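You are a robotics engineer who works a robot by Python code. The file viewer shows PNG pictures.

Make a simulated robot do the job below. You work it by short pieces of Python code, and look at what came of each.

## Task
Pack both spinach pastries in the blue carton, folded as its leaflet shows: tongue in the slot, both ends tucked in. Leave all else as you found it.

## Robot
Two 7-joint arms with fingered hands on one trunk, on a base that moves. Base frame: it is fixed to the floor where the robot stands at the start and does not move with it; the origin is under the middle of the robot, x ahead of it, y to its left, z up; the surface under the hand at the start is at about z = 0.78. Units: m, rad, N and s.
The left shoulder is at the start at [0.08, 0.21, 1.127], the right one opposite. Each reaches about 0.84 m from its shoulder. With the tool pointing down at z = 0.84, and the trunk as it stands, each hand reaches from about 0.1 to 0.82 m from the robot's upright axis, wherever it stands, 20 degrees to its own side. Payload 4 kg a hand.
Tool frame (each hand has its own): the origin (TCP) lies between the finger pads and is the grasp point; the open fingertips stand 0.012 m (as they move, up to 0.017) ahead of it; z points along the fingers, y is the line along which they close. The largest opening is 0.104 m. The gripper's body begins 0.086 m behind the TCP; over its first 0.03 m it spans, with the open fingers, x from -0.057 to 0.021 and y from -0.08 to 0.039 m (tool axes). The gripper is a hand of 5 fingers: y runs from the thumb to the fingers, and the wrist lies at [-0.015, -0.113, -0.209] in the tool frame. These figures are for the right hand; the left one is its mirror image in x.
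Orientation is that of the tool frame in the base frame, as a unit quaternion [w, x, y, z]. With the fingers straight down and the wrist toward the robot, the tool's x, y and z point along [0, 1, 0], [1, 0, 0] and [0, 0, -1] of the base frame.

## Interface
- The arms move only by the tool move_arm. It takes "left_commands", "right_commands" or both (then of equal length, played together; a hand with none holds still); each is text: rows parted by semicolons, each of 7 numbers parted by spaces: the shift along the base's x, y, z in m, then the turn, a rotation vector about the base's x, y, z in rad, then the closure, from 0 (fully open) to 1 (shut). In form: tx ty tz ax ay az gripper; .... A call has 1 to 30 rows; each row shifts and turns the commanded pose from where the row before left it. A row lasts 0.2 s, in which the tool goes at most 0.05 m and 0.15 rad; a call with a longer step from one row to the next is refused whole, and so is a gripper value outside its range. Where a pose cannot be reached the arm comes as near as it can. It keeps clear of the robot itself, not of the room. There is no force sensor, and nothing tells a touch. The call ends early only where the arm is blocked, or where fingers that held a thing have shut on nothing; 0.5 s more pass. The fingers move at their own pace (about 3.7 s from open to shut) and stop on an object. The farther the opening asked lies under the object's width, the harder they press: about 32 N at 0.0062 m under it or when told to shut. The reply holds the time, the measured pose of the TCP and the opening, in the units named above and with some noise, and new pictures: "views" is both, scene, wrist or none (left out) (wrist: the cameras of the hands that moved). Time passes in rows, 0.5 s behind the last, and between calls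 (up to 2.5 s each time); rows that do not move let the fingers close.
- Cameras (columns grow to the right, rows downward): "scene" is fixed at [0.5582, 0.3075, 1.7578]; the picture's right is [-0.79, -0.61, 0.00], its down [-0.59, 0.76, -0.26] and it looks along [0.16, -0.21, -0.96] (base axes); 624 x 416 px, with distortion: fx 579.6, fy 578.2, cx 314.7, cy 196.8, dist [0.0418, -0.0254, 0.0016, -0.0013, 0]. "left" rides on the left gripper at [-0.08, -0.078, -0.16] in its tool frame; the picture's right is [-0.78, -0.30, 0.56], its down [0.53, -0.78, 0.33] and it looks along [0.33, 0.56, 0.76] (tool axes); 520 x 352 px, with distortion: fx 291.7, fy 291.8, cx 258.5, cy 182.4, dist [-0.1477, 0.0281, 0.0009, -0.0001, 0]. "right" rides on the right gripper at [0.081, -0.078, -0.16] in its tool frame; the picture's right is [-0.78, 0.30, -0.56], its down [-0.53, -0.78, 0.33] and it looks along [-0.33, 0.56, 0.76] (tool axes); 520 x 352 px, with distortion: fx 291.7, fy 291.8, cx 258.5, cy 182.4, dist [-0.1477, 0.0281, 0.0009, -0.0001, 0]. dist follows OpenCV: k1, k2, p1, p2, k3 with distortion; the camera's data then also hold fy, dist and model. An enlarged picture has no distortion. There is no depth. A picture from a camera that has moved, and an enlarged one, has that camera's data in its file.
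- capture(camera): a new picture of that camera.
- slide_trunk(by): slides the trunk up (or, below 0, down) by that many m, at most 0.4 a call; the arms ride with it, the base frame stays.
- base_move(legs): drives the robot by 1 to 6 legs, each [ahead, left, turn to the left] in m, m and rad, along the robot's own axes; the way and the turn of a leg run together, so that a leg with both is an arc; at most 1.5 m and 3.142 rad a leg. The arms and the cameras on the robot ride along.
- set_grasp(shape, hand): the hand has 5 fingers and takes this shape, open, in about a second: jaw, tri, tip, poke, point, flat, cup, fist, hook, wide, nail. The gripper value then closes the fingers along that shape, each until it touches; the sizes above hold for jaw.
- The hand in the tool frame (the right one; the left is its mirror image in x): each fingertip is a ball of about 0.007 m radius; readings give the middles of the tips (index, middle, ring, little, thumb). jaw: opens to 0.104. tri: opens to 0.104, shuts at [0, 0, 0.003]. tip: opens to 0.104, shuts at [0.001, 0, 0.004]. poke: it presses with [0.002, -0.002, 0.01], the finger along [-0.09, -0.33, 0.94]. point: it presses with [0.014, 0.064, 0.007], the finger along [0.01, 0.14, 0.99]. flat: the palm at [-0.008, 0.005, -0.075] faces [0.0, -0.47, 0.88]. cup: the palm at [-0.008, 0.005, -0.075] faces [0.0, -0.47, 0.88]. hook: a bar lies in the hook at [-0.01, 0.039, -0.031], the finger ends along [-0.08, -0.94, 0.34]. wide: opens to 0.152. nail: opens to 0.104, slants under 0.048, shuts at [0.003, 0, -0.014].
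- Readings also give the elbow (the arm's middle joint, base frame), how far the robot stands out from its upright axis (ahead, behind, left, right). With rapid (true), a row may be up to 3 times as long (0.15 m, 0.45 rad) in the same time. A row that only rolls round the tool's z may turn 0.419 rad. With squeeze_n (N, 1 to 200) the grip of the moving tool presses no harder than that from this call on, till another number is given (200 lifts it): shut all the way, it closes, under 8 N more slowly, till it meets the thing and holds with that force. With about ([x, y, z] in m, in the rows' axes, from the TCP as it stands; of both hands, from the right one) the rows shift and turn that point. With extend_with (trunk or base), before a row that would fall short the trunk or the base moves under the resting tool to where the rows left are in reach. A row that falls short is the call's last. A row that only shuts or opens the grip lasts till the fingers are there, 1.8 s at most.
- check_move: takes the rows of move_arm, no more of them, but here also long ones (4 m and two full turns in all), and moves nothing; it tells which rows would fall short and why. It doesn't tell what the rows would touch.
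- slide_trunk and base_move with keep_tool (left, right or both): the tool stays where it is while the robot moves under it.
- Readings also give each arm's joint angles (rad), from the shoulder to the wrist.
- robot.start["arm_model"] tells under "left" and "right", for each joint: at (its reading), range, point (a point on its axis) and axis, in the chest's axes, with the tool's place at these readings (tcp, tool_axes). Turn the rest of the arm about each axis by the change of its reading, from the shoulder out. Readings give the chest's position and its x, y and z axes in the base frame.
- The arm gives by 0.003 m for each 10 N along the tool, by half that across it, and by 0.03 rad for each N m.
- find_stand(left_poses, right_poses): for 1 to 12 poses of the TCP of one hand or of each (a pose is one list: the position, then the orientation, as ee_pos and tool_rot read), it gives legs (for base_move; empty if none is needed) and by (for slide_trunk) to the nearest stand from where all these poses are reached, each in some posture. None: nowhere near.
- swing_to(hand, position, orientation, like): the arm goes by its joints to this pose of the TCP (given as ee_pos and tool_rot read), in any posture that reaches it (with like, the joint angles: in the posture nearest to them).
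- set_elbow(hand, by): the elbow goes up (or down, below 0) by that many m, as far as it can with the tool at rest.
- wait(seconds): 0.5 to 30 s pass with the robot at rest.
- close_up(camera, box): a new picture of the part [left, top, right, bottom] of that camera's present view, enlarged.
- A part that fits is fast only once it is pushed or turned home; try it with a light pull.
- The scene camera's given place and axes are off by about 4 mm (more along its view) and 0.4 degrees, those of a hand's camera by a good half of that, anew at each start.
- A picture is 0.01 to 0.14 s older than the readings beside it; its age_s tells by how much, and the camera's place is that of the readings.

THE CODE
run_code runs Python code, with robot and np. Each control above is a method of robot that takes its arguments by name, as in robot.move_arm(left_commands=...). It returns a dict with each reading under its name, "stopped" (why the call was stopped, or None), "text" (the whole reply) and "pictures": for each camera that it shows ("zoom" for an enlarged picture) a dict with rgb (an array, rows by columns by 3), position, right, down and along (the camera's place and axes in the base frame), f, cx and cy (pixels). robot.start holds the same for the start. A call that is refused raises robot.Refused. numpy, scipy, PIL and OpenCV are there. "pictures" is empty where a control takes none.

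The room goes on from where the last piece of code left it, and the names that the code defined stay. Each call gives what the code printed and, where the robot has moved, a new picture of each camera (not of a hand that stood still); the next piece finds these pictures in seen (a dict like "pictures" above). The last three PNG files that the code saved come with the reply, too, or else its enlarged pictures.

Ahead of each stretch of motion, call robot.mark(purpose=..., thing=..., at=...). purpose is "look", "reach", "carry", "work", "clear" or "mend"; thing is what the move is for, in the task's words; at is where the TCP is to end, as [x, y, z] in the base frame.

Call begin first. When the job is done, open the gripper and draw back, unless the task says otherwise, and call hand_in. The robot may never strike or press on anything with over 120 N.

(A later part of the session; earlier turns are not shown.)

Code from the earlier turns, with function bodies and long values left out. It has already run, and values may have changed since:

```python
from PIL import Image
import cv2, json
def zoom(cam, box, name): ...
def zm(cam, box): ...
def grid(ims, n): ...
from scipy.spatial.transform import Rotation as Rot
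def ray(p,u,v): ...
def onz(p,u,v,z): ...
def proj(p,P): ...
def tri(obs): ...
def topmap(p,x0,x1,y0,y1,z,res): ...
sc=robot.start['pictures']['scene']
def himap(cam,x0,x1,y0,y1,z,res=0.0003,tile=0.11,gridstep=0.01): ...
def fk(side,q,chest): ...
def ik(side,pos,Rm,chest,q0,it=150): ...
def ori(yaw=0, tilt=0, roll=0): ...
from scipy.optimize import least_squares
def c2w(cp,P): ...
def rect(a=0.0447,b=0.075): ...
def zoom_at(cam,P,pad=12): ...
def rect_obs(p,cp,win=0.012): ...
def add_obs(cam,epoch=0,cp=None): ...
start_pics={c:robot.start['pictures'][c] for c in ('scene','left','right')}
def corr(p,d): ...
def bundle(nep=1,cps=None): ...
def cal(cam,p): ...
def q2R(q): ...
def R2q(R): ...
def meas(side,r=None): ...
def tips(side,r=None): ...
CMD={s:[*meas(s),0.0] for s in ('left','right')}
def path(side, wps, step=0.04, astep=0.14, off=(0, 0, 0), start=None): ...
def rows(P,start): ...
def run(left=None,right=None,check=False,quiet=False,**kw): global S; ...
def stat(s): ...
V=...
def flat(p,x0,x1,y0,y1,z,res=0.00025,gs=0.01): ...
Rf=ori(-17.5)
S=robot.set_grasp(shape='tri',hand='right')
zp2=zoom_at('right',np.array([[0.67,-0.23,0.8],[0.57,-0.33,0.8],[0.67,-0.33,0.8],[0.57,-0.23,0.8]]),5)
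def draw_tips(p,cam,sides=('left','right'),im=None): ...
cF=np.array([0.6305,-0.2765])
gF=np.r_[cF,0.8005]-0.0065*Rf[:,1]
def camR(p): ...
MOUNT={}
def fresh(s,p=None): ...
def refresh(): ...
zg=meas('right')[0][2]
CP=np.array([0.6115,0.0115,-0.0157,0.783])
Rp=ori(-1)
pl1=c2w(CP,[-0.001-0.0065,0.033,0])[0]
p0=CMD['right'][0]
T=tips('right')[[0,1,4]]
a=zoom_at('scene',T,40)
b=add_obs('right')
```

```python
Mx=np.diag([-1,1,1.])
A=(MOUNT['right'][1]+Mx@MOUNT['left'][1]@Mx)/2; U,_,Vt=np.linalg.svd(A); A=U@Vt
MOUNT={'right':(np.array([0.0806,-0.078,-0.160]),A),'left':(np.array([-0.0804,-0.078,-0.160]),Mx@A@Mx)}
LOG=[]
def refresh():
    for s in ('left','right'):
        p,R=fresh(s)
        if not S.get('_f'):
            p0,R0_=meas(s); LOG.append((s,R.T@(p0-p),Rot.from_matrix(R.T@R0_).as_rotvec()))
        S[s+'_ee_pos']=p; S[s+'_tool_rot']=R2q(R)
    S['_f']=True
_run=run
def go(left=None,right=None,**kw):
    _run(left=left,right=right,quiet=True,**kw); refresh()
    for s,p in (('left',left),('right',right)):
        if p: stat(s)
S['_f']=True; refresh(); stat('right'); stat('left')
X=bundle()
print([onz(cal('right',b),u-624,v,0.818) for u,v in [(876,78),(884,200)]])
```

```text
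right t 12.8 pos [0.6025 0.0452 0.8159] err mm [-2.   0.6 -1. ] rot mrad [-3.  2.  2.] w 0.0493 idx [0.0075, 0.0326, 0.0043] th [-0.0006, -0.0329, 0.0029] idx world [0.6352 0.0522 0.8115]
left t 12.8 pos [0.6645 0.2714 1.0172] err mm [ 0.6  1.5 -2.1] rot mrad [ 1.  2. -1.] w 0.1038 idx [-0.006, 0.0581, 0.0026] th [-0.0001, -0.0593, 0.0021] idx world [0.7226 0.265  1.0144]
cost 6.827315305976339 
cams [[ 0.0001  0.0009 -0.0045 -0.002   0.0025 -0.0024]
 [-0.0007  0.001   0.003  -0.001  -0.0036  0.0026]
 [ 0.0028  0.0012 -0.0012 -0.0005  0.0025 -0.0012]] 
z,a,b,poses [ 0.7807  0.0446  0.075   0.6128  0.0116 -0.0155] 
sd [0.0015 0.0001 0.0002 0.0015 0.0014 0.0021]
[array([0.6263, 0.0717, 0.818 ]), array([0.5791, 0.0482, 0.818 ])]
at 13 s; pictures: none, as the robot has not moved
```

```python
CMD['right'][:2]=meas('right'); CMD['left'][:2]=meas('left')
pl1=np.array([0.6055,0.045,zg-0.002])
robot.mark(purpose='carry',thing='spinach pastry',at=pl1.tolist())
go(right=path('right',[(pl1+[0,0,0.005],Rp,None,0.007),(pl1,Rp,None,0.003),(None,),(None,None,0.36)]))
cN=np.array([0.5485,-0.257]); Rn=ori(3); gN=np.r_[cN,0.7995]-0.0065*Rn[:,1]
robot.mark(purpose='reach',thing='second spinach pastry',at=gN.tolist())
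go(right=path('right',[(pl1+[0,0,0.03],None,None,0.015),(pl1+[-0.005,-0.025,0.048]),(gN+[0.005,0.025,0.048],Rn),(gN+[0,0,0.032],Rn,None,0.016)]))
a=zoom_at('scene',c2w(CP,rect(0.07,0.1)),5); b=zoom_at('right',np.array([[0.6,-0.21,0.8],[0.5,-0.31,0.8],[0.6,-0.31,0.8],[0.5,-0.21,0.8]]),5)
Image.fromarray(grid([a['rgb'],flat(cal('right',b),0.49,0.61,-0.32,-0.2,0.802)],2)).save('a.png'); print(tips('right'))
```

```text
right t 15.3 pos [0.6053 0.0444 0.8   ] err mm [-0.2 -0.6  1.1] rot mrad [ 1. -3.  1.] w 0.0659 idx [0.0093, 0.0399, 0.0038] th [-0.0002, -0.0411, 0.0031] idx world [0.6454 0.0531 0.7963]
Traceback (most recent call last):
  File "code18", line 8, in <module>
    go(right=path('right',[(pl1+[0,0,0.03],None,None,0.015),(pl1+[-0.005,-0.025,0.048]),(gN+[0.005,0.025,0.048],Rn),(gN+[0,0,0.032],Rn,None,0.016)]))
             ~~~~^^^^^^^^^^^^^^^^^^^^^^^^^^^^^^^^^^^^^^^^^^^^^^^^^^^^^^^^^^^^^^^^^^^^^^^^^^^^^^^^^^^^^^^^^^^^^^^^^^^^^^^^^^^^^^^^^^^^^^^^^^^^^^^^^^^
  File "code12", line 16, in path
    rv=Rot.from_matrix(R1@R.T).as_rotvec()
                       ~~^~~~
ValueError: matmul: Input operand 0 does not have enough dimensions (has 0, gufunc core with signature (n?,k),(k,m?)->(n?,m?) requires 1)
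at 15 s; pictures: scene, right
```

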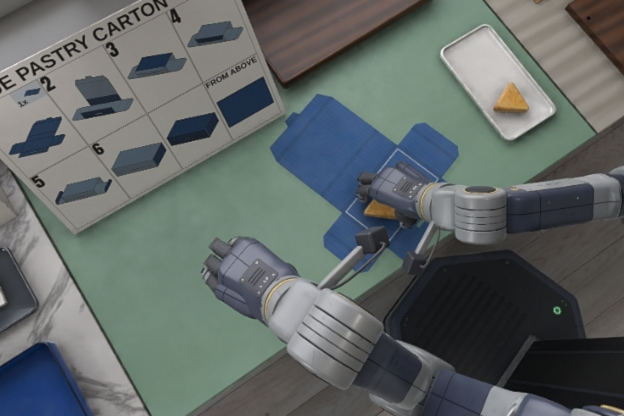

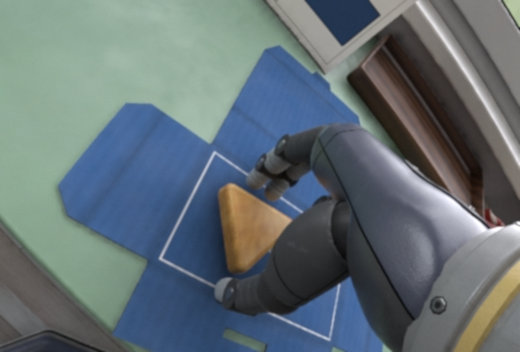

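```python
_path=path
def path(side,wps,**kw): return _path(side,[w if isinstance(w,tuple) else (w,) for w in wps],**kw)
add_obs('right')
go(right=path('right',[(pl1+[0,0,0.03],None,None,0.015),(pl1+[-0.005,-0.025,0.048]),(gN+[0.005,0.025,0.048],Rn),(gN+[0,0,0.032],Rn,None,0.016)]))
a=zoom_at('scene',c2w(CP,rect(0.07,0.1)),5); b=zoom_at('right',np.array([[0.6,-0.21,0.8],[0.5,-0.31,0.8],[0.6,-0.31,0.8],[0.5,-0.21,0.8]]),5)
Image.fromarray(grid([a['rgb'],flat(cal('right',b),0.49,0.61,-0.32,-0.2,0.802)],2)).save('a.png'); print(tips('right'))
```

```text
right 8
right t 18.9 pos [ 0.541  -0.2592  0.834 ] err mm [-1.  -1.8  2.5] rot mrad [1. 3. 2.] w 0.066 idx [0.0093, 0.0399, 0.0038] th [-0.0002, -0.0411, 0.0031] idx world [ 0.5803 -0.2477  0.8301]
[[ 0.5803 -0.2477  0.8301]
 [ 0.5811 -0.2663  0.8301]
 [ 0.5353 -0.2853  0.8896]
 [ 0.5351 -0.2963  0.8959]
 [ 0.4999 -0.2616  0.831 ]]
at 19 s; pictures: scene, right, a.png
```

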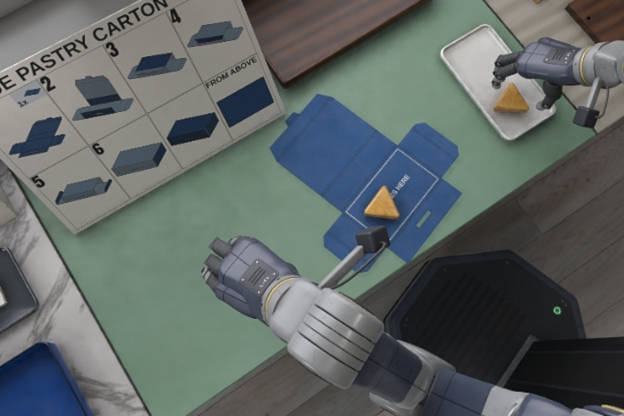

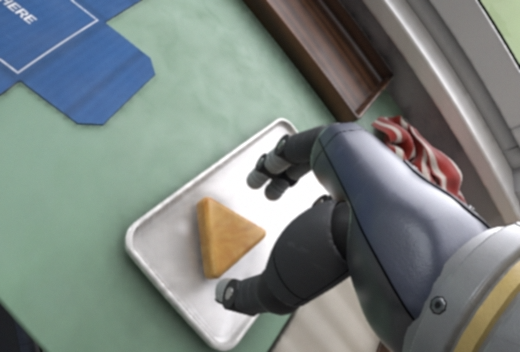

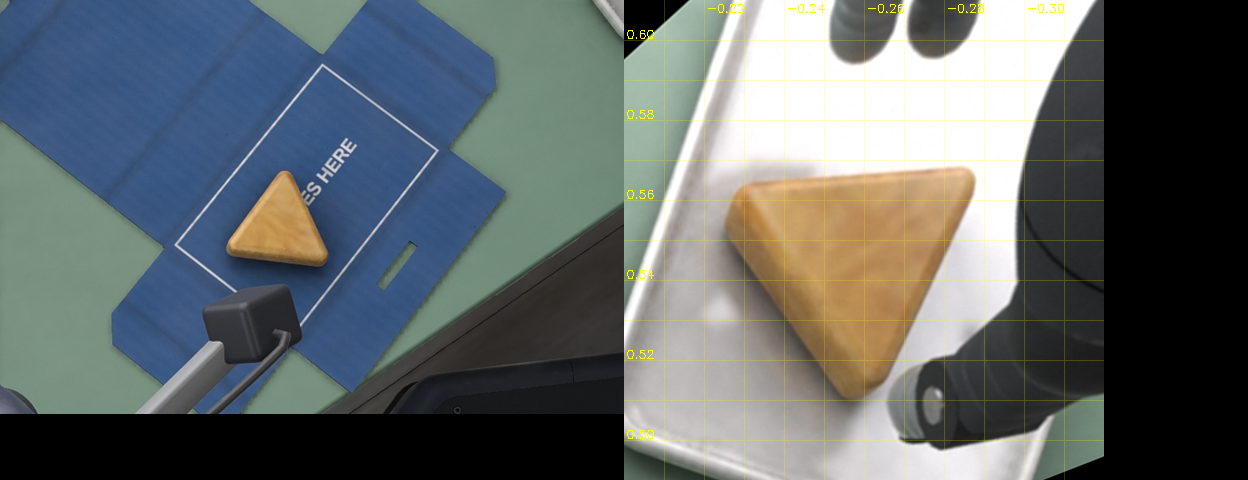

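```python
def sync(*sides):
    for s in sides or ('left','right'): CMD[s][0]=meas(s)[0]
sync('right'); gN=np.array([0.5413,-0.2588,0.8005])
go(right=path('right',[(gN+[0,0,0.012],Rn,0.36,0.022),(gN,Rn,0.36,0.006),(None,),(None,None,0.62),(None,),(None,)]),squeeze_n=5)
assert 0.046<S['right_grip_width']<0.055
p0=CMD['right'][0]; pl2=np.array([0.6045,-0.023,p0[2]-0.002])
robot.mark(purpose='carry',thing='second spinach pastry',at=pl2.tolist())
go(right=path('right',[(p0+[0,0,0.01],None,None,0.01),(p0+[0.002,0.005,0.04],None,None,0.02),(pl2+[-0.005,-0.03,0.04],Rp,None,0.035),(pl2+[0,-0.008,0.028],Rp),(pl2+[0,0,0.014],Rp)]))
b=add_obs('right'); a=zoom_at('scene',c2w(CP,rect(0.07,0.1)),5)
Image.fromarray(grid([a['rgb'],draw_tips(b,'right')],2)).save('a.png')
for l in LOG: print(l)
```

```text
right t 21.2 pos [ 0.5412 -0.258   0.7987] err mm [-0.1  0.8 -1.8] rot mrad [-1.  2. -0.] w 0.0495 idx [0.0092, 0.0311, 0.0045] th [0.0008, -0.033, 0.0034] idx world [ 0.5717 -0.2472  0.7941]
right t 24.0 pos [ 0.6046 -0.0208  0.8107] err mm [ 0.1  2.2 -1.8] rot mrad [ 1. -2.  2.] w 0.0491 idx [0.0082, 0.0321, 0.0038] th [0.0017, -0.0327, 0.0034] idx world [ 0.6369 -0.0131  0.807 ]
right 6
('left', array([-0.0011, -0.0012, -0.0003]), array([-0.002 , -0.0006, -0.0041]))
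('right', array([-0.0016,  0.    , -0.0004]), array([0.0012, 0.0004, 0.0008]))
('left', array([-0.0006, -0.0015,  0.0005]), array([ 0.0009, -0.003 ,  0.0008]))
('right', array([-0.0012,  0.0014,  0.0017]), array([-0.0003,  0.0017,  0.0034]))
('left', array([-0.0006, -0.0015,  0.0005]), array([ 0.0009, -0.0029, -0.002 ]))
('right', array([ 0.0001,  0.0009, -0.0008]), array([0.0008, 0.0036, 0.0011]))
('left', array([-0.0007, -0.0015,  0.0006]), array([ 0.0009, -0.0026,  0.0008]))
('right', array([-0.0004,  0.0015,  0.    ]), array([-0.001 , -0.0012,  0.0002]))
at 24 s; pictures: scene, right, a.png
```

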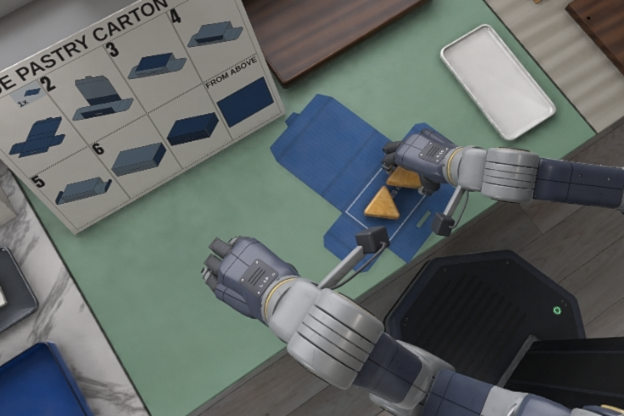

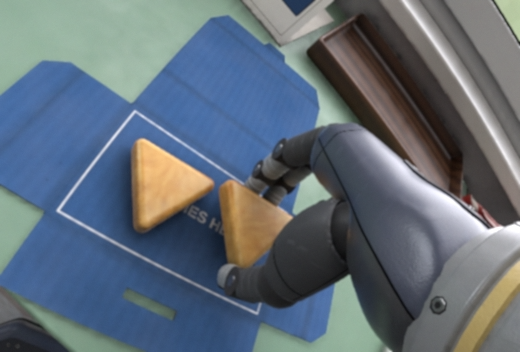

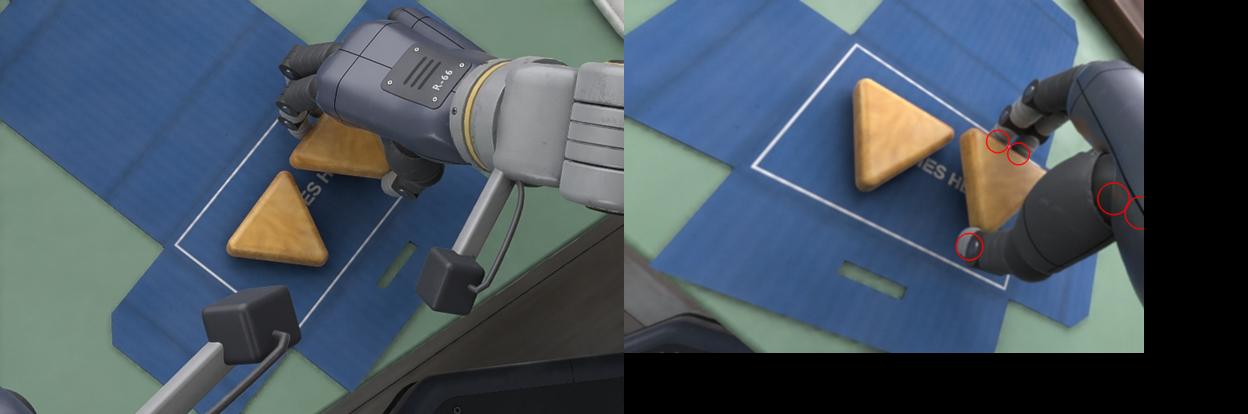

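```python
go(right=path('right',[(pl2+[0,-0.001,0.006],Rp,None,0.008),(pl2+[0,-0.001,0],Rp,None,0.003),(None,),(None,None,0.36)]))
add_obs('right')
pr_=np.array([0.62,-0.11,0.89])
robot.mark(purpose='clear',thing='second spinach pastry',at=pr_.tolist())
go(right=path('right',[(pl2+[0,-0.001,0.03],None,None,0.015),(pl2+[0.003,-0.02,0.06]),(pr_,ori(-10,10),0.0,0.03)]))
add_obs('right'); X=bundle()
a=zm('scene',[215,0,335,135]); b=robot.capture(camera='right')['pictures']['right']; c=robot.capture(camera='left')['pictures']['left']
Image.fromarray(grid([a['rgb'],b['rgb'],c['rgb']],2)).save('a.png')
```

```text
right t 26.5 pos [ 0.6055 -0.0213  0.7977] err mm [ 1.   2.7 -0.8] rot mrad [-1. -2.  2.] w 0.0658 idx [0.0095, 0.0399, 0.0038] th [-0.0002, -0.0412, 0.003] idx world [ 0.6455 -0.0124  0.794 ]
right 6
right t 28.2 pos [ 0.6211 -0.1088  0.8884] err mm [ 1.1  1.2 -1.6] rot mrad [ 0. -3.  6.] w 0.1031 idx [0.0086, 0.057, 0.0032] th [-0.0001, -0.0591, 0.0028] idx world [ 0.6774 -0.1097  0.8755]
right 8
cost 14.438428102867405 
cams [[ 0.0003  0.001  -0.0047 -0.0024  0.0028 -0.0021]
 [-0.0009  0.0014  0.0025 -0.0009 -0.0035  0.0028]
 [ 0.0024  0.0018 -0.0014 -0.0001  0.0016  0.0001]] 
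z,a,b,poses [ 0.7812  0.0446  0.075   0.612   0.0118 -0.016 ] 
sd [0.0013 0.0001 0.0002 0.0013 0.0013 0.0019]
at 28 s; pictures: scene, right, a.png
```

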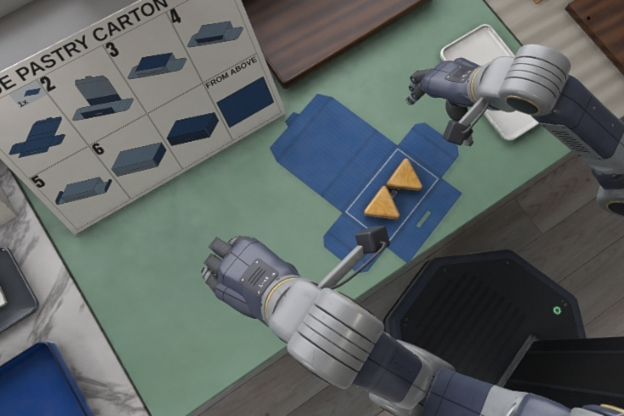

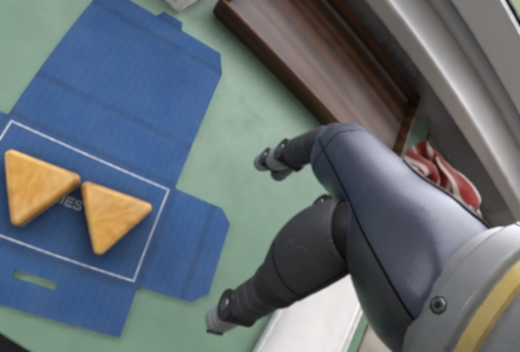

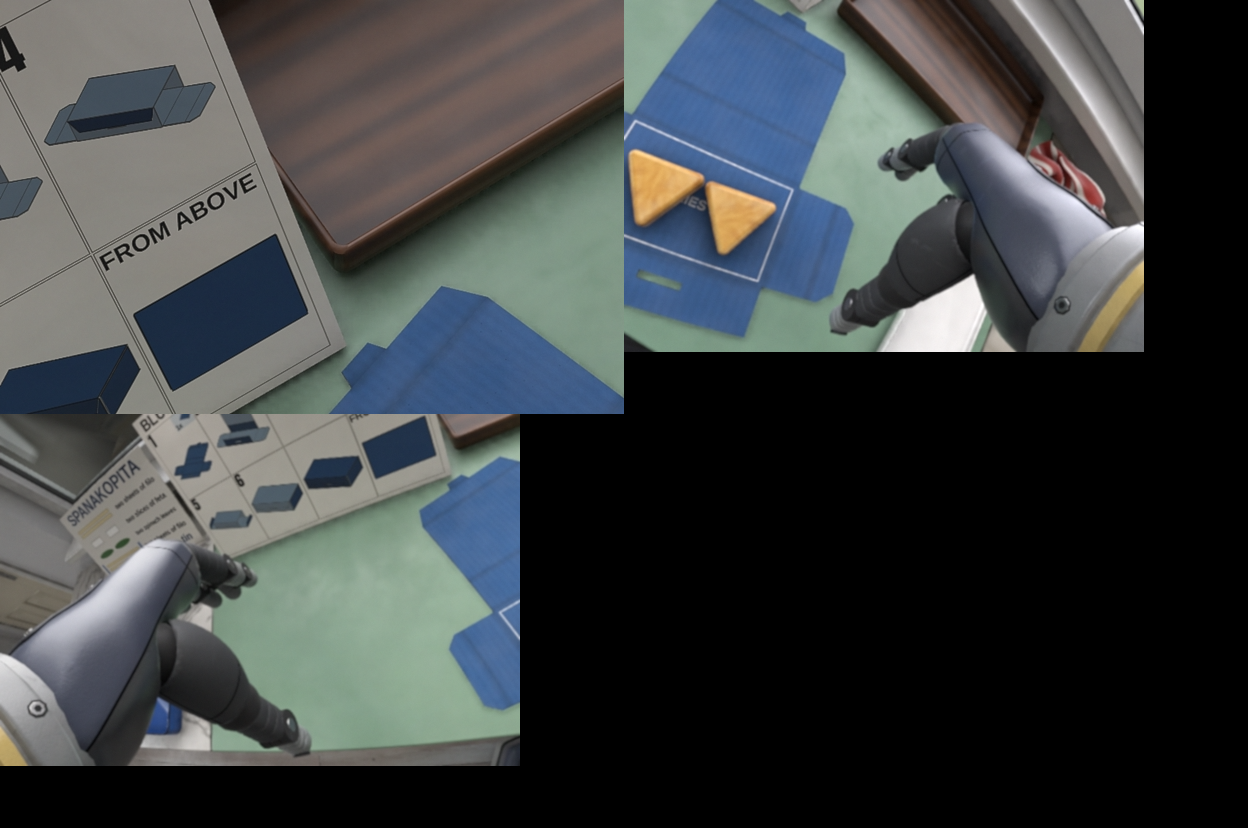

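```python
A_,B_,C_=cal('scene',a),cal('right',b),cal('left',c)
print(tri([(A_,345,348),(C_,452,61)]),tri([(A_,135,314),(C_,374,22)]),tri([(A_,276,235),(C_,430,3)]),tri([(A_,340,254),(B_,216,10),(C_,459,28)]),sep='\n')
CP=np.r_[X[21:24],X[18]]
def w2c(cp,P):
    P=np.atleast_2d(P)-[cp[0],cp[1],cp[3]]; c,s=np.cos(cp[2]),np.sin(cp[2])
    return np.stack([c*P[:,0]+s*P[:,1],-s*P[:,0]+c*P[:,1],P[:,2]],1)
# outline from the first high-res map (uncorrected scene camera, z=0.781)
px={'tongL':(537,61),'tongR':(617,62),'tbL':(522,97),'tbR':(630,99),'lipL':(349,94),'lipR':(804,102),'DL':(308,180),'DR':(841,189),'C':(570,525),'BL':(299,678),'BR':(833,687),'eLb':(124,675),'tLb':(77,715),'tLf':(72,956),'eLf':(119,997),'AL':(293,1001),'AR':(826,1010),'FL':(291,1149),'FR':(822,1158),'eRb':(1007,691),'tRb':(1053,731),'tRf':(1048,973),'eRf':(1001,1012),'s1':(500,1059),'s2':(615,1081),'w1':(316,691),'w2':(814,700),'w3':(808,997),'w4':(310,988)}
for k,(cc,rr) in px.items():
    uv=proj(sc,[0.87-rr*0.0003,0.18-cc*0.0003,0.781])[0]
    print(k,(w2c(CP,onz(cal('scene',sc),*uv,CP[3]))[0,:2]*1e3).round(1))
for cc,rr in [(0,1048),(470,1200)]:
    uv=proj(sc,[0.87-rr*0.0003,0.18-cc*0.0003,0.781])[0]; print('edge',onz(cal('scene',sc),*uv,0.778))
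robot.mark(purpose='reach',thing='blue carton',at=[0.78,0.11,0.80])
S=robot.set_grasp(shape='point',hand='left'); S=robot.set_grasp(shape='point',hand='right'); print(S['text']); refresh()
a=zoom_at('scene',tips('right'),25); b=zoom_at('right',tips('right'),45)
Image.fromarray(grid([draw_tips(a,'scene'),draw_tips(b,'right')],2)).save('a.png')
```

```text
(array([0.8553, 0.0071, 0.7817]), [0.00019527778945425866, 0.00019527778945426769])
(array([0.932 , 0.0792, 0.8638]), [0.008159485501108437, 0.008159485501108468])
(array([ 0.9051, -0.0012,  0.8556]), [0.0016465727507786747, 0.0016465727507787551])
(array([ 0.8928, -0.0355,  0.786 ]), [0.002091420044834787, 0.004026868269187876, 0.001980153376450174])
tongL [235.2  11.8]
tongR [235.3 -12.3]
tbL [224.3  16.1]
tbR [224.3 -16.4]
lipL [224.3  68.2]
lipR [224.3 -68.8]
DL [198.2  80. ]
DR [198.3 -80.4]
C [95.9 -0.7]
BL [48.4 80. ]
BR [ 48.5 -80.8]
eLb [ 48.4 132.7]
tLb [ 36.1 146.7]
tLf [-36.4 146.9]
eLf [-48.5 132.5]
AL [-48.8  80.1]
AR [-48.8 -80.5]
FL [-93.4  79.9]
FR [-93.4 -80.1]
eRb [  48.2 -133.2]
tRb [  36.4 -147.3]
tRf [ -36.5 -147.2]
eRf [ -48.5 -133.2]
s1 [-65.2  17.4]
s2 [-71.3 -17.4]
w1 [44.6 74.8]
w2 [ 44.5 -75.1]
w3 [-45. -75.]
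w4 [-44.8  75. ]
edge [0.5502 0.1805 0.778 ]
edge [0.5044 0.0383 0.778 ]
clock: 31.4
left_ee_pos: [0.6632, 0.27, 1.0176]
left_tool_rot: [-0.001, 0.709, 0.705, 0.0]
left_grip_width: 0.0001
left_shape: point
left_fingertips: [[-0.013, 0.0586, 0.0029], [0.0083, -0.0067, -0.0584], [0.0251, -0.0092, -0.0628], [0.0373, -0.0096, -0.0672], [-0.0179, 0.0311, -0.027]]
left_joint angles: [0.201, 0.571, 0.016, 2.08, 0.134, -2.012, -0.119]
left_elbow: [0.4265, 0.2554, 0.9506]
right_ee_pos: [0.6211, -0.1094, 0.8881]
right_tool_rot: [-0.066, 0.763, 0.641, -0.054]
right_grip_width: 0.0
right_shape: point
right_fingertips: [[0.0133, 0.0643, -0.0005], [-0.01, -0.0085, -0.0528], [-0.0242, -0.0102, -0.057], [-0.0366, -0.0102, -0.0624], [0.0177, 0.0338, -0.0274]]
right_joint angles: [-0.169, 0.208, -0.152, 2.007, -0.19, -1.78, 0.41]
right_elbow: [0.3257, -0.188, 0.9224]
trunk travel left (down, up): [-0.592, 0.248]
robot x, y, heading: [0.2023, 0.0186, -0.005]
stands out: [0.527, 0.27, 0.315, 0.284]
chest position: [0.2046, 0.0201, 1.2165]
chest axes: [[1.0, -0.0045, -0.002], [0.0045, 1.0, -0.0003], [0.002, 0.0003, 1.0]]
at 31 s; pictures: scene, right, left, a.png
```

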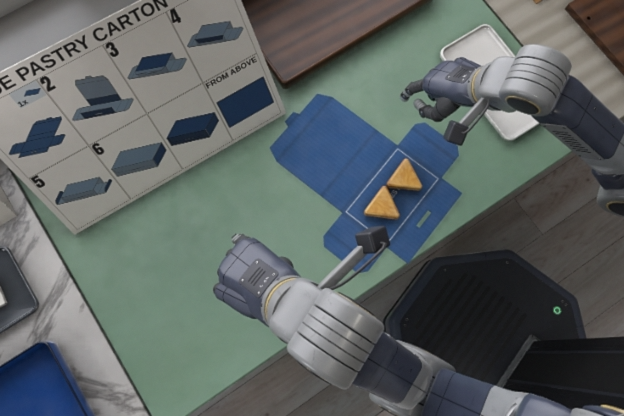

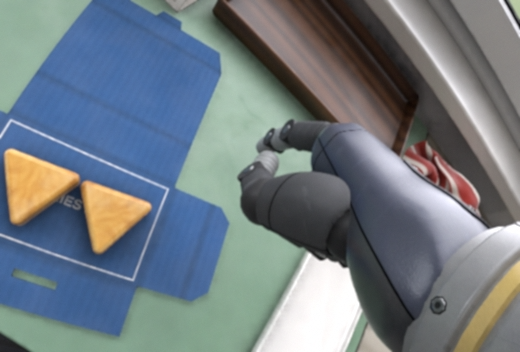

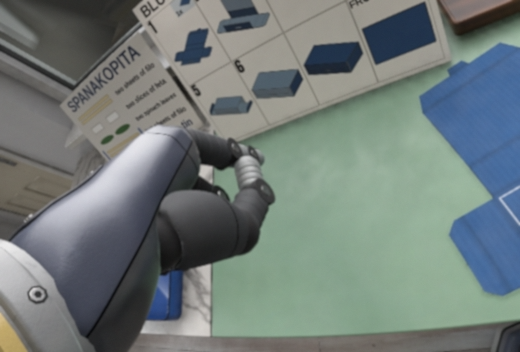

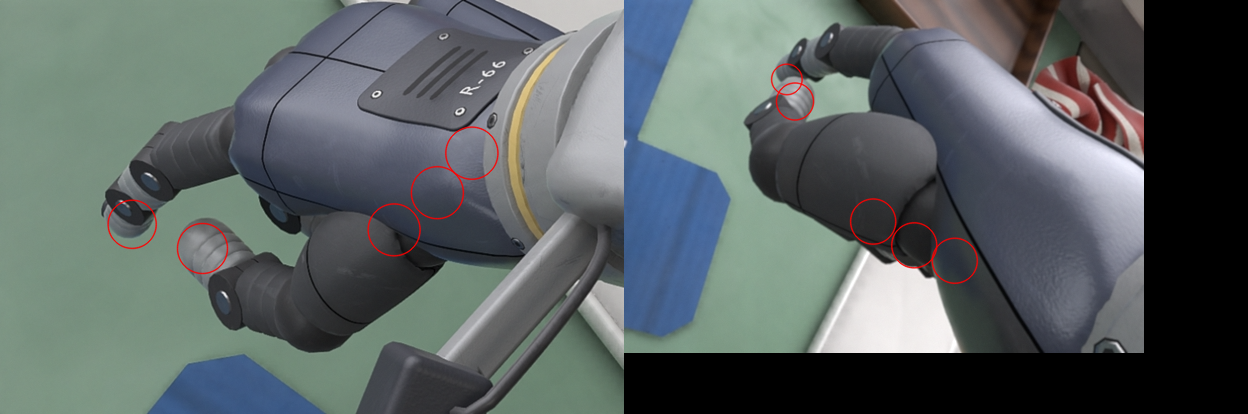

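```python
CMD['right'][:2]=meas('right'); CMD['left'][:2]=meas('left'); CMD['left'][2]=0; CMD['right'][2]=0
def IO(s): return np.array(S[s+'_fingertips'][0])
RL=ori(-45,5); hl=c2w(CP,[0.211,0.054,0.007])[0]
robot.mark(purpose='reach',thing='blue carton',at=(hl-RL@IO('left')).tolist())
P=path('left',[(hl+[-0.01,0.01,0.05],RL,None,0.04),(hl+[0,0,0.02],RL,None,0.02),(hl+[0,0,0.008],RL,None,0.007)],off=IO('left'))
run(left=P,check=True); go(left=P)
def views(P,pad=(25,50,50),cams=('scene','left','right'),name='a.png',extra=None,t=True):
    global V
    V={}; ims=[]
    for c,pd in zip(cams,pad):
        try:
            p=zoom_at(c,np.atleast_2d(P),pd); V[c]=p; im=draw_tips(p,c) if t else p['rgb'].copy()
            if extra: im=extra(p,c,im)
            ims.append(im)
        except Exception as e: print(c,'no view',str(e)[:60])
    Image.fromarray(grid(ims,2)).save(name)
views(tips('left')[0]); print(S['left_joint angles'],S['left_elbow'])
```

```text
every row is in reach
left fingertips at the last pose, as now bent (base frame): [[0.821, 0.061, 0.796], [0.794, 0.12, 0.863], [0.805, 0.132, 0.868], [0.813, 0.141, 0.872], [0.8, 0.076, 0.829]]
left t 34.7 pos [0.7901 0.1095 0.8044] err mm [-1.8 -3.2  0.3] rot mrad [-6.  2. -4.] w 0.0001 idx [-0.013, 0.0586, 0.0029] th [-0.0179, 0.0311, -0.027] idx world [0.8218 0.0591 0.7967]
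[0.0, 0.609, -0.145, 1.114, 0.433, -1.274, -0.677] [0.4425, 0.233, 0.9604]
at 35 s; pictures: scene, left, a.png
```

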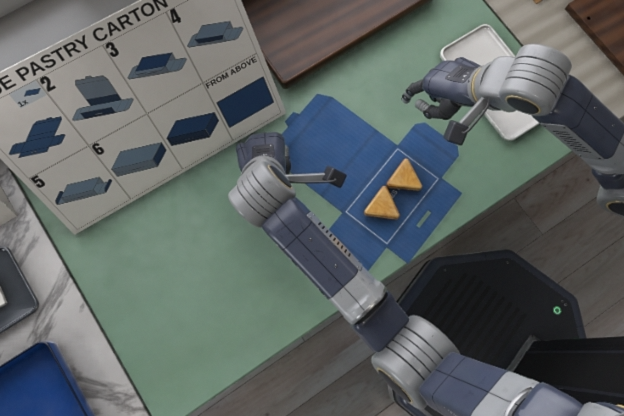

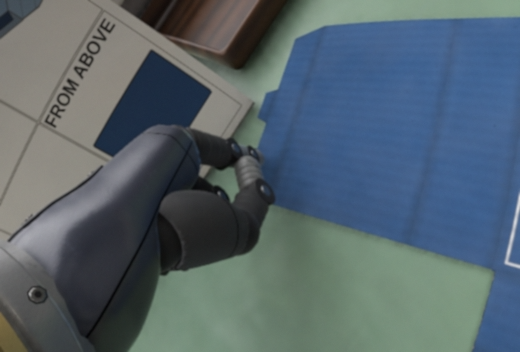

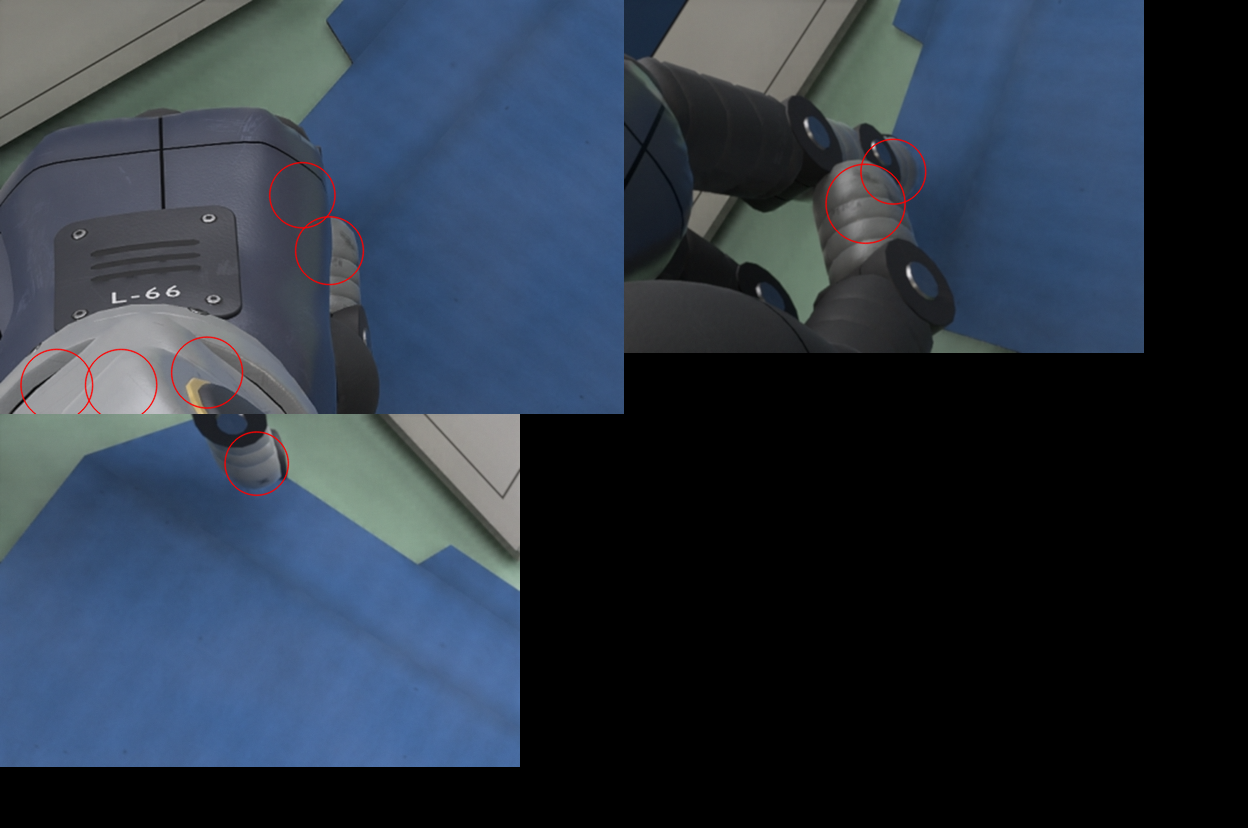

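```python
def rel(side,d,n=1,g=None):
    p,R,g0=CMD[side]; return [[p+np.array(d,float)*k/n,R,g0 if g is None else g] for k in range(1,n+1)]
CMD['left'][:2]=meas('left')
ims=[]
box=proj(robot.capture(camera='right')['pictures']['right'],tips('left')[0])[0]; box=[int(box[0]-40),0,int(box[0]+40),58]
ims.append(draw_tips(zm('right',box),'right'))
for dz in (-0.007,-0.004):
    go(left=rel('left',[0.0005,0.001,dz],2)); print(S['left_joint angles']); ims.append(draw_tips(zm('right',box),'right'))
Image.fromarray(grid(ims,2)).save('a.png')
```

```text
left t 35.3 pos [0.7892 0.1126 0.7981] err mm [-1.4  2.1  0.7] rot mrad [2. 1. 1.] w 0.0001 idx [-0.013, 0.0586, 0.0029] th [-0.0179, 0.0311, -0.027] idx world [0.8209 0.0622 0.7902]
[0.005, 0.604, -0.143, 1.098, 0.436, -1.258, -0.691]
left t 36.2 pos [0.7917 0.113  0.7944] err mm [0.5 1.4 0.9] rot mrad [-3. -2.  2.] w 0.0001 idx [-0.013, 0.0586, 0.0029] th [-0.0179, 0.0311, -0.027] idx world [0.8235 0.0625 0.7868]
[0.003, 0.606, -0.141, 1.086, 0.438, -1.246, -0.696]
at 36 s; pictures: scene, left, a.png
```

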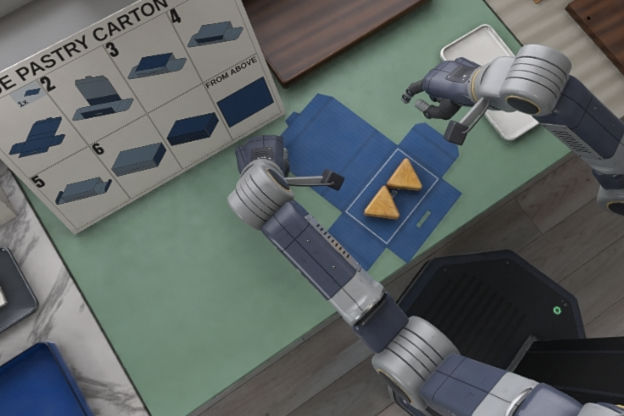

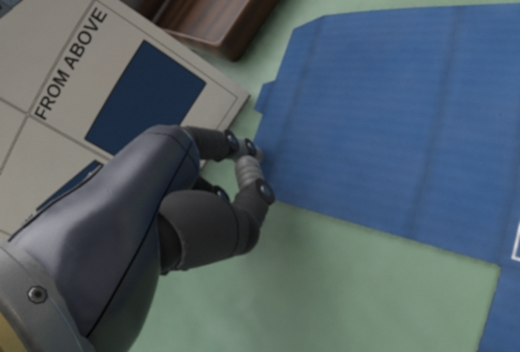

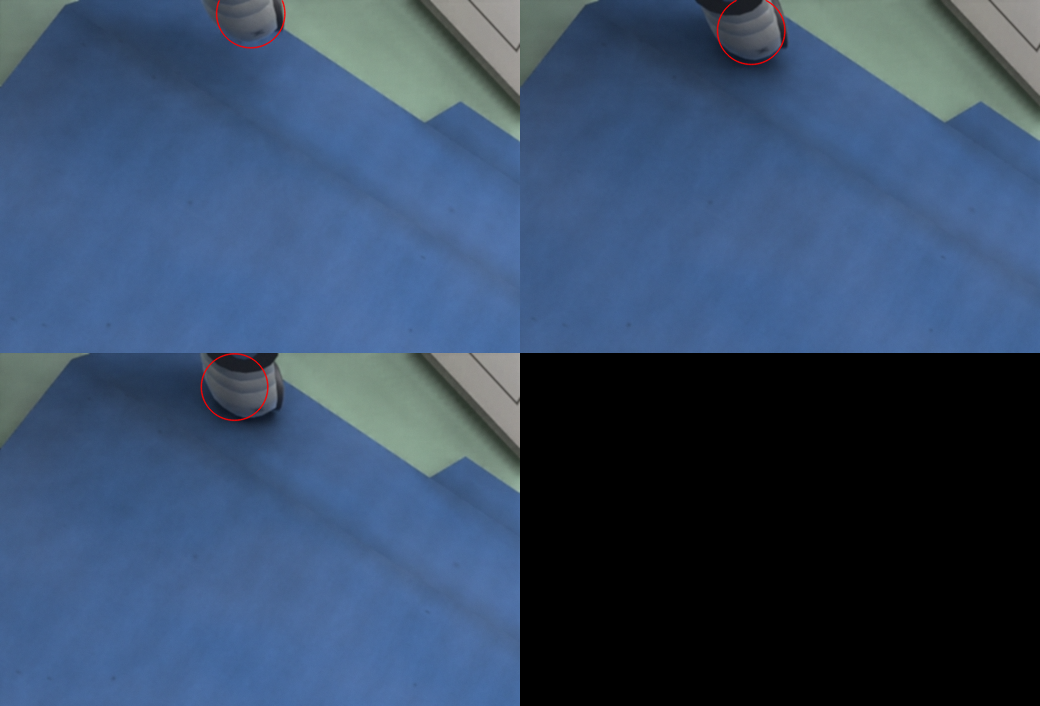

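```python
CH=np.array([0.2046,0.0201,1.2165]); RC=Rot.from_euler('z',-0.0045).as_matrix()
def fkw(s,q=None):
    p,R,_,_=fk(s,S[s+'_joint angles'] if q is None else q,np.zeros(3)); return CH+RC@p,RC@R
def fktip(s,q=None):
    p,R=fkw(s,q); return p+R@IO(s)
for q in ([0.0,0.609,-0.145,1.114,0.433,-1.274,-0.677],[0.005,0.604,-0.143,1.098,0.436,-1.258,-0.691],[0.003,0.606,-0.141,1.086,0.438,-1.246,-0.696]): print(fktip('left',q))
print(S['text'])
for l in LOG[-8:]: print(l)
```

```text
[0.8178 0.0607 0.7989]
[0.8179 0.0639 0.7918]
[0.8197 0.0633 0.7897]
clock: 36.2
left_ee_pos: [0.7898, 0.1143, 0.7942]
left_tool_rot: [-0.037, 0.923, 0.382, -0.02]
left_grip_width: 0.0001
left_shape: point
left_fingertips: [[-0.013, 0.0586, 0.0029], [0.0083, -0.0067, -0.0584], [0.0251, -0.0092, -0.0628], [0.0373, -0.0096, -0.0672], [-0.0179, 0.0311, -0.027]]
left_joint angles: [0.003, 0.606, -0.141, 1.086, 0.438, -1.246, -0.696]
left_elbow: [0.4395, 0.233, 0.9579]
right_ee_pos: [0.6205, -0.1077, 0.8903]
right_tool_rot: [-0.065, 0.762, 0.642, -0.054]
right_grip_width: 0.0
right_shape: point
right_fingertips: [[0.0137, 0.0628, 0.0002], [-0.0097, -0.0066, -0.0575], [-0.0254, -0.0091, -0.0634], [-0.0372, -0.0102, -0.0674], [0.0176, 0.031, -0.0273]]
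right_joint angles: [-0.169, 0.206, -0.152, 2.007, -0.19, -1.78, 0.41]
right_elbow: [0.3257, -0.188, 0.9224]
left joints allow a turn about the tool's z of: [1.047, -2.269]
trunk travel left (down, up): [-0.592, 0.248]
robot x, y, heading: [0.2023, 0.0186, -0.005]
stands out: [0.652, 0.27, 0.275, 0.284]
chest position: [0.2048, 0.0198, 1.2165]
chest axes: [[1.0, -0.0044, -0.0022], [0.0044, 1.0, -0.0001], [0.0022, 0.0001, 1.0]]
('left', array([-0.0006, -0.0016,  0.0006]), array([ 0.0009, -0.0027,  0.0008]))
('right', array([-0.0025,  0.0003,  0.0008]), array([0.0008, 0.0037, 0.0041]))
('left', array([ 0.0008, -0.002 ,  0.0014]), array([ 0.0011, -0.0024, -0.0037]))
('right', array([-0.0007, -0.0009, -0.0012]), array([0.0007, 0.0031, 0.0044]))
('left', array([ 0.0001, -0.0008,  0.0002]), array([-0.0009, -0.0025, -0.0031]))
('right', array([-0.0006, -0.0009, -0.0012]), array([0.0007, 0.0032, 0.0045]))
('left', array([-0.0004, -0.0022,  0.0003]), array([ 0.0027, -0.0018, -0.0019]))
('right', array([-0.0007, -0.001 , -0.0013]), array([-0.0007,  0.0017,  0.0018]))
at 36 s; pictures: none, as the robot has not moved
```

```python
def stat(s):
    p,R=meas(s); pf,Rf_=fkw(s); o=IO(s); c=CMD[s][0]+CMD[s][1]@o
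    print(s,'t',S['clock'],'cmd tip',c,'| cam-cmd',((p+R@o-c)*1e3).round(1),'| fk-cmd',((pf+Rf_@o-c)*1e3).round(1),'| idx',S[s+'_fingertips'][0],'th',S[s+'_fingertips'][4],'w',S[s+'_grip_width'],'chest',((np.array(S['chest position'])-CH)*1e3).round(1))
robot.mark(purpose='work',thing='blue carton',at=(CMD['left'][0]+[-0.058,0,-0.001]).tolist())
p0=CMD['left'][0]
go(left=path('left',[p0+[0,0,-0.001],p0+[-0.004,0,-0.001],(p0+[-0.054,0,-0.001],None,None,0.009),p0+[-0.058,0,-0.001]]))
def locate(cam='scene',guess=None,win=0.012):
    cp=np.array(CP if guess is None else guess,float)
    p=cal(cam,zoom_at(cam,c2w(cp,rect(0.06,0.09)),2))
    for w in (win,0.008):
        o=rect_obs(p,cp,w)
        def res(x):
            uv=proj(p,c2w(np.r_[x,cp[3]],rect(0.0446,0.075))); r=[]
            for k,u,v in o:
                a,b=uv[k],uv[(k+1)%4]; d=(b-a)/np.linalg.norm(b-a); r.append((u-a[0])*d[1]-(v-a[1])*d[0])
            return r
        s=least_squares(res,cp[:3]); cp[:3]=s.x
    print('locate',cam,cp,len(o),np.abs(s.fun).max().round(2)); return cp
try: cp=locate(guess=CP+[-0.056,0,0,0])
except Exception as e: print(e)
views(tips('left')[0],pad=(60,90,90))
```

```text
left t 38.5 cmd tip [0.7672 0.057  0.7877] | cam-cmd [1.  2.5 0.9] | fk-cmd [-2.4  4.1  2.4] | idx [-0.0142, 0.0629, -0.0005] th [-0.0179, 0.0311, -0.027] w 0.0961 chest [ 0.2 -0.4  0. ]
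zero-size array to reduction operation maximum which has no identity
at 38 s; pictures: scene, left, a.png
```

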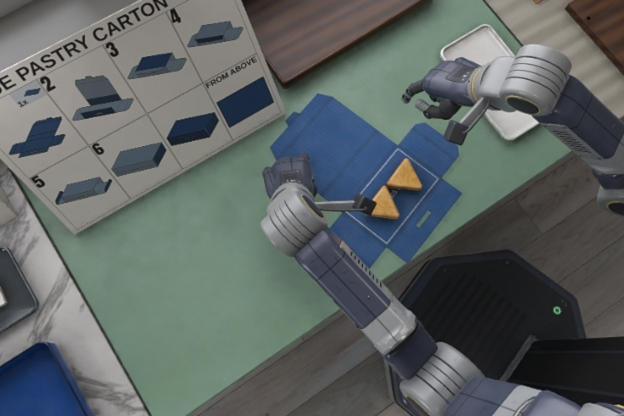

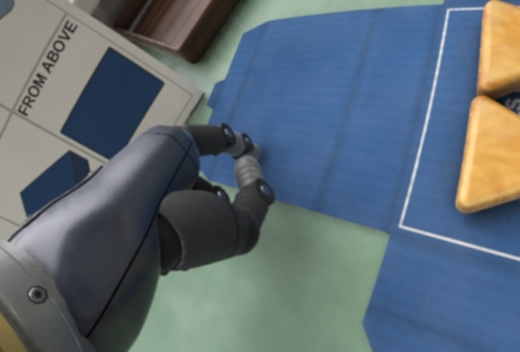

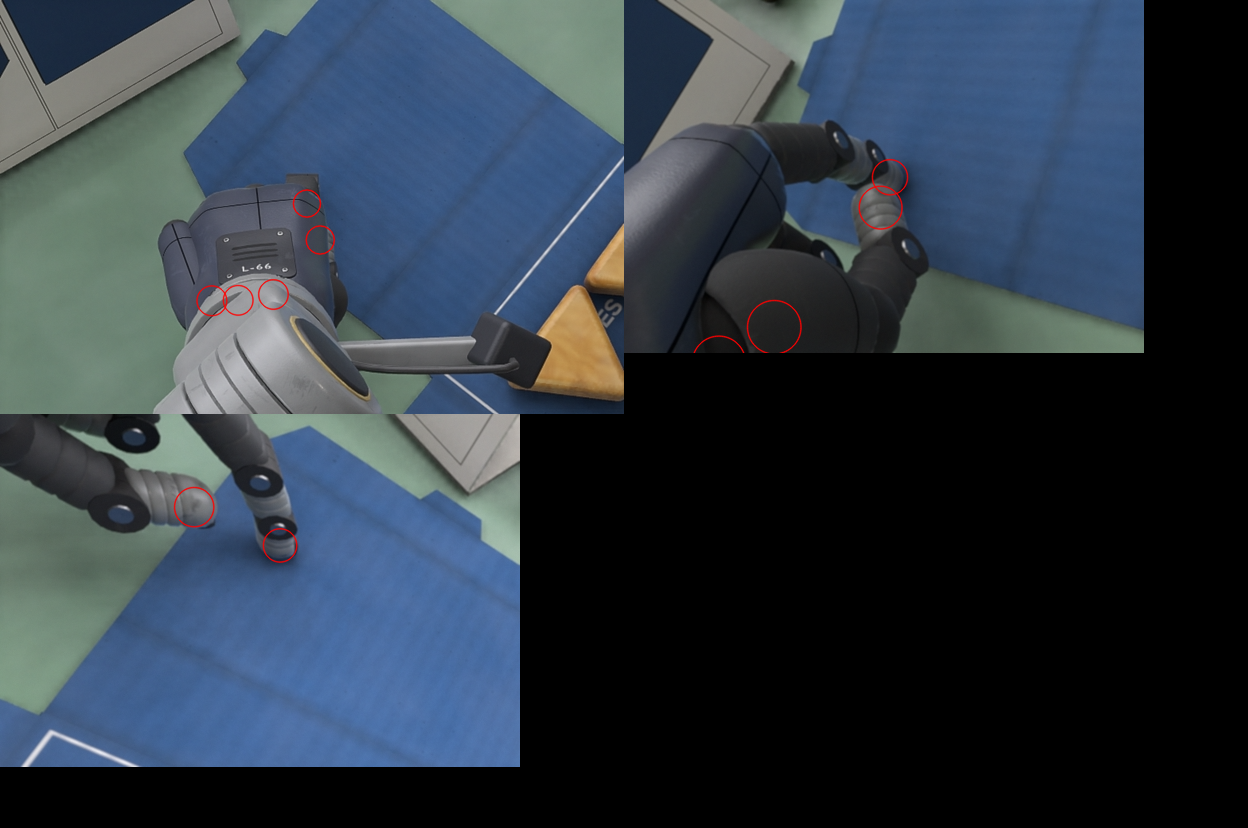

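```python
p0=CMD['left'][0]
robot.mark(purpose='work',thing='blue carton',at=(p0+[-0.058,0,-0.004]).tolist())
go(left=rel('left',[0,0,-0.004],2))
go(left=rel('left',[-0.015,0,0],3))
try: cp=locate(guess=CP+[-0.006,0,0,0])
except Exception as e: print(e)
views(tips('left')[0],pad=(60,90,70))
```

```text
left t 39.0 cmd tip [0.7672 0.057  0.7837] | cam-cmd [1.9 2.6 5.3] | fk-cmd [-2.   3.   5.1] | idx [-0.0142, 0.0629, -0.0005] th [-0.0179, 0.0311, -0.027] w 0.0961 chest [ 0.  -0.2  0.7]
left t 40.1 cmd tip [0.7545 0.0565 0.7837] | cam-cmd [1.7 1.4 3.1] | fk-cmd [-2.   2.3  5.4] | idx [-0.0129, 0.0649, -0.0007] th [-0.0179, 0.0311, -0.027] w 0.0 chest [ 0.5 -0.4  0.6]
locate scene [ 0.6006  0.0083 -0.0103  0.7812] 8 0.19
at 40 s; pictures: scene, left, a.png
```

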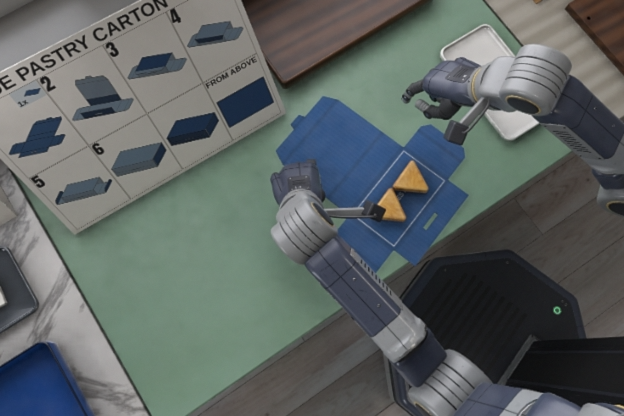

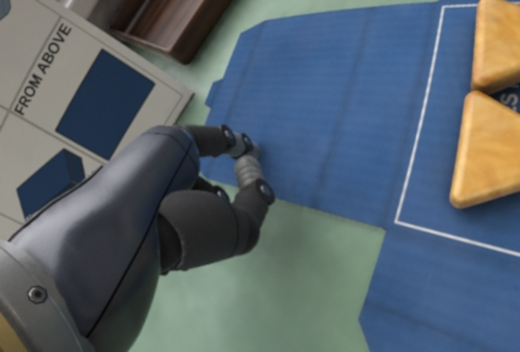

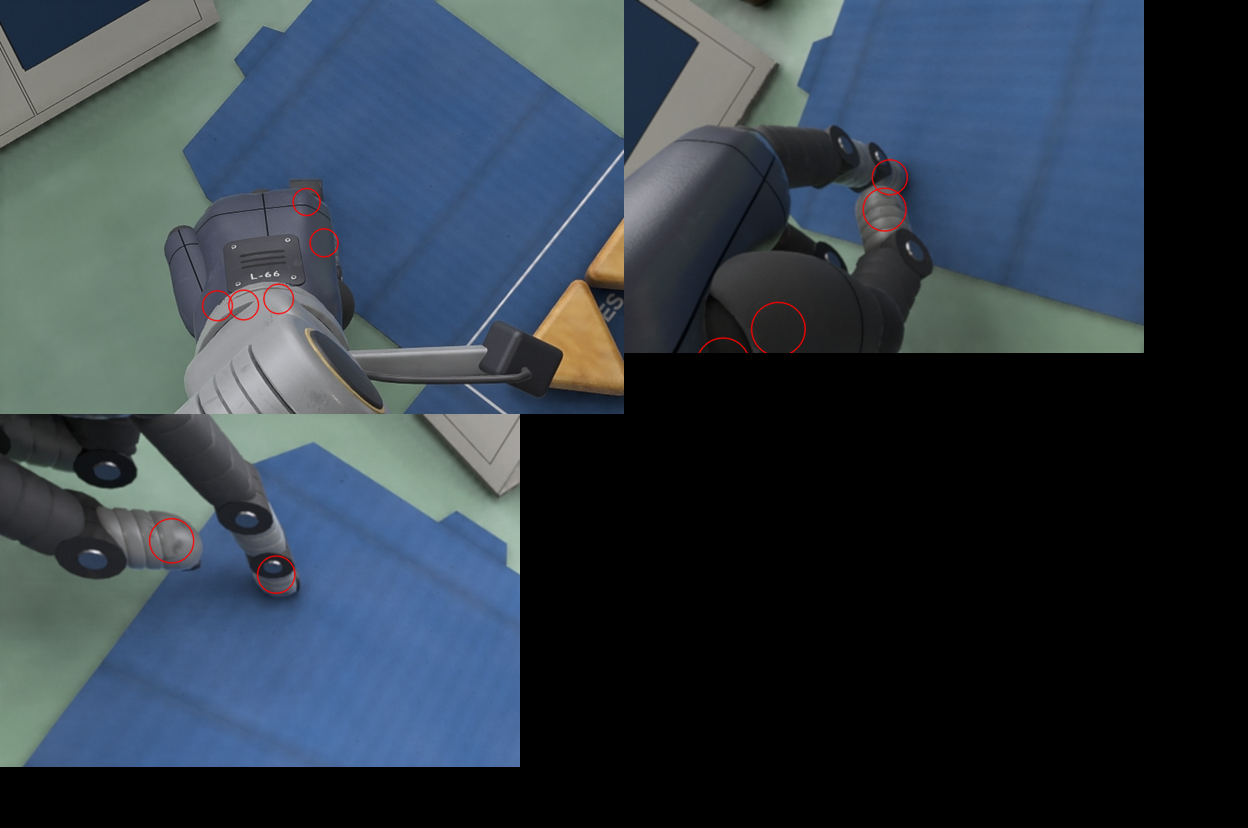

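```python
go(left=rel('left',[-0.046,0.001,0],7))
CP=locate(guess=cp+[-0.045,0,0,0])
views(tips('left')[0],pad=(90,90,90))
```

```text
left t 41.8 cmd tip [0.7054 0.059  0.7829] | cam-cmd [1.5 1.4 5.6] | fk-cmd [-0.9  3.2  5.8] | idx [-0.014, 0.0617, 0.0004] th [-0.0179, 0.0311, -0.027] w 0.0959 chest [ 0.1 -0.4  0.6]
locate scene [ 0.5575 -0.0025  0.0751  0.7812] 8 0.19
at 42 s; pictures: scene, left, a.png
```

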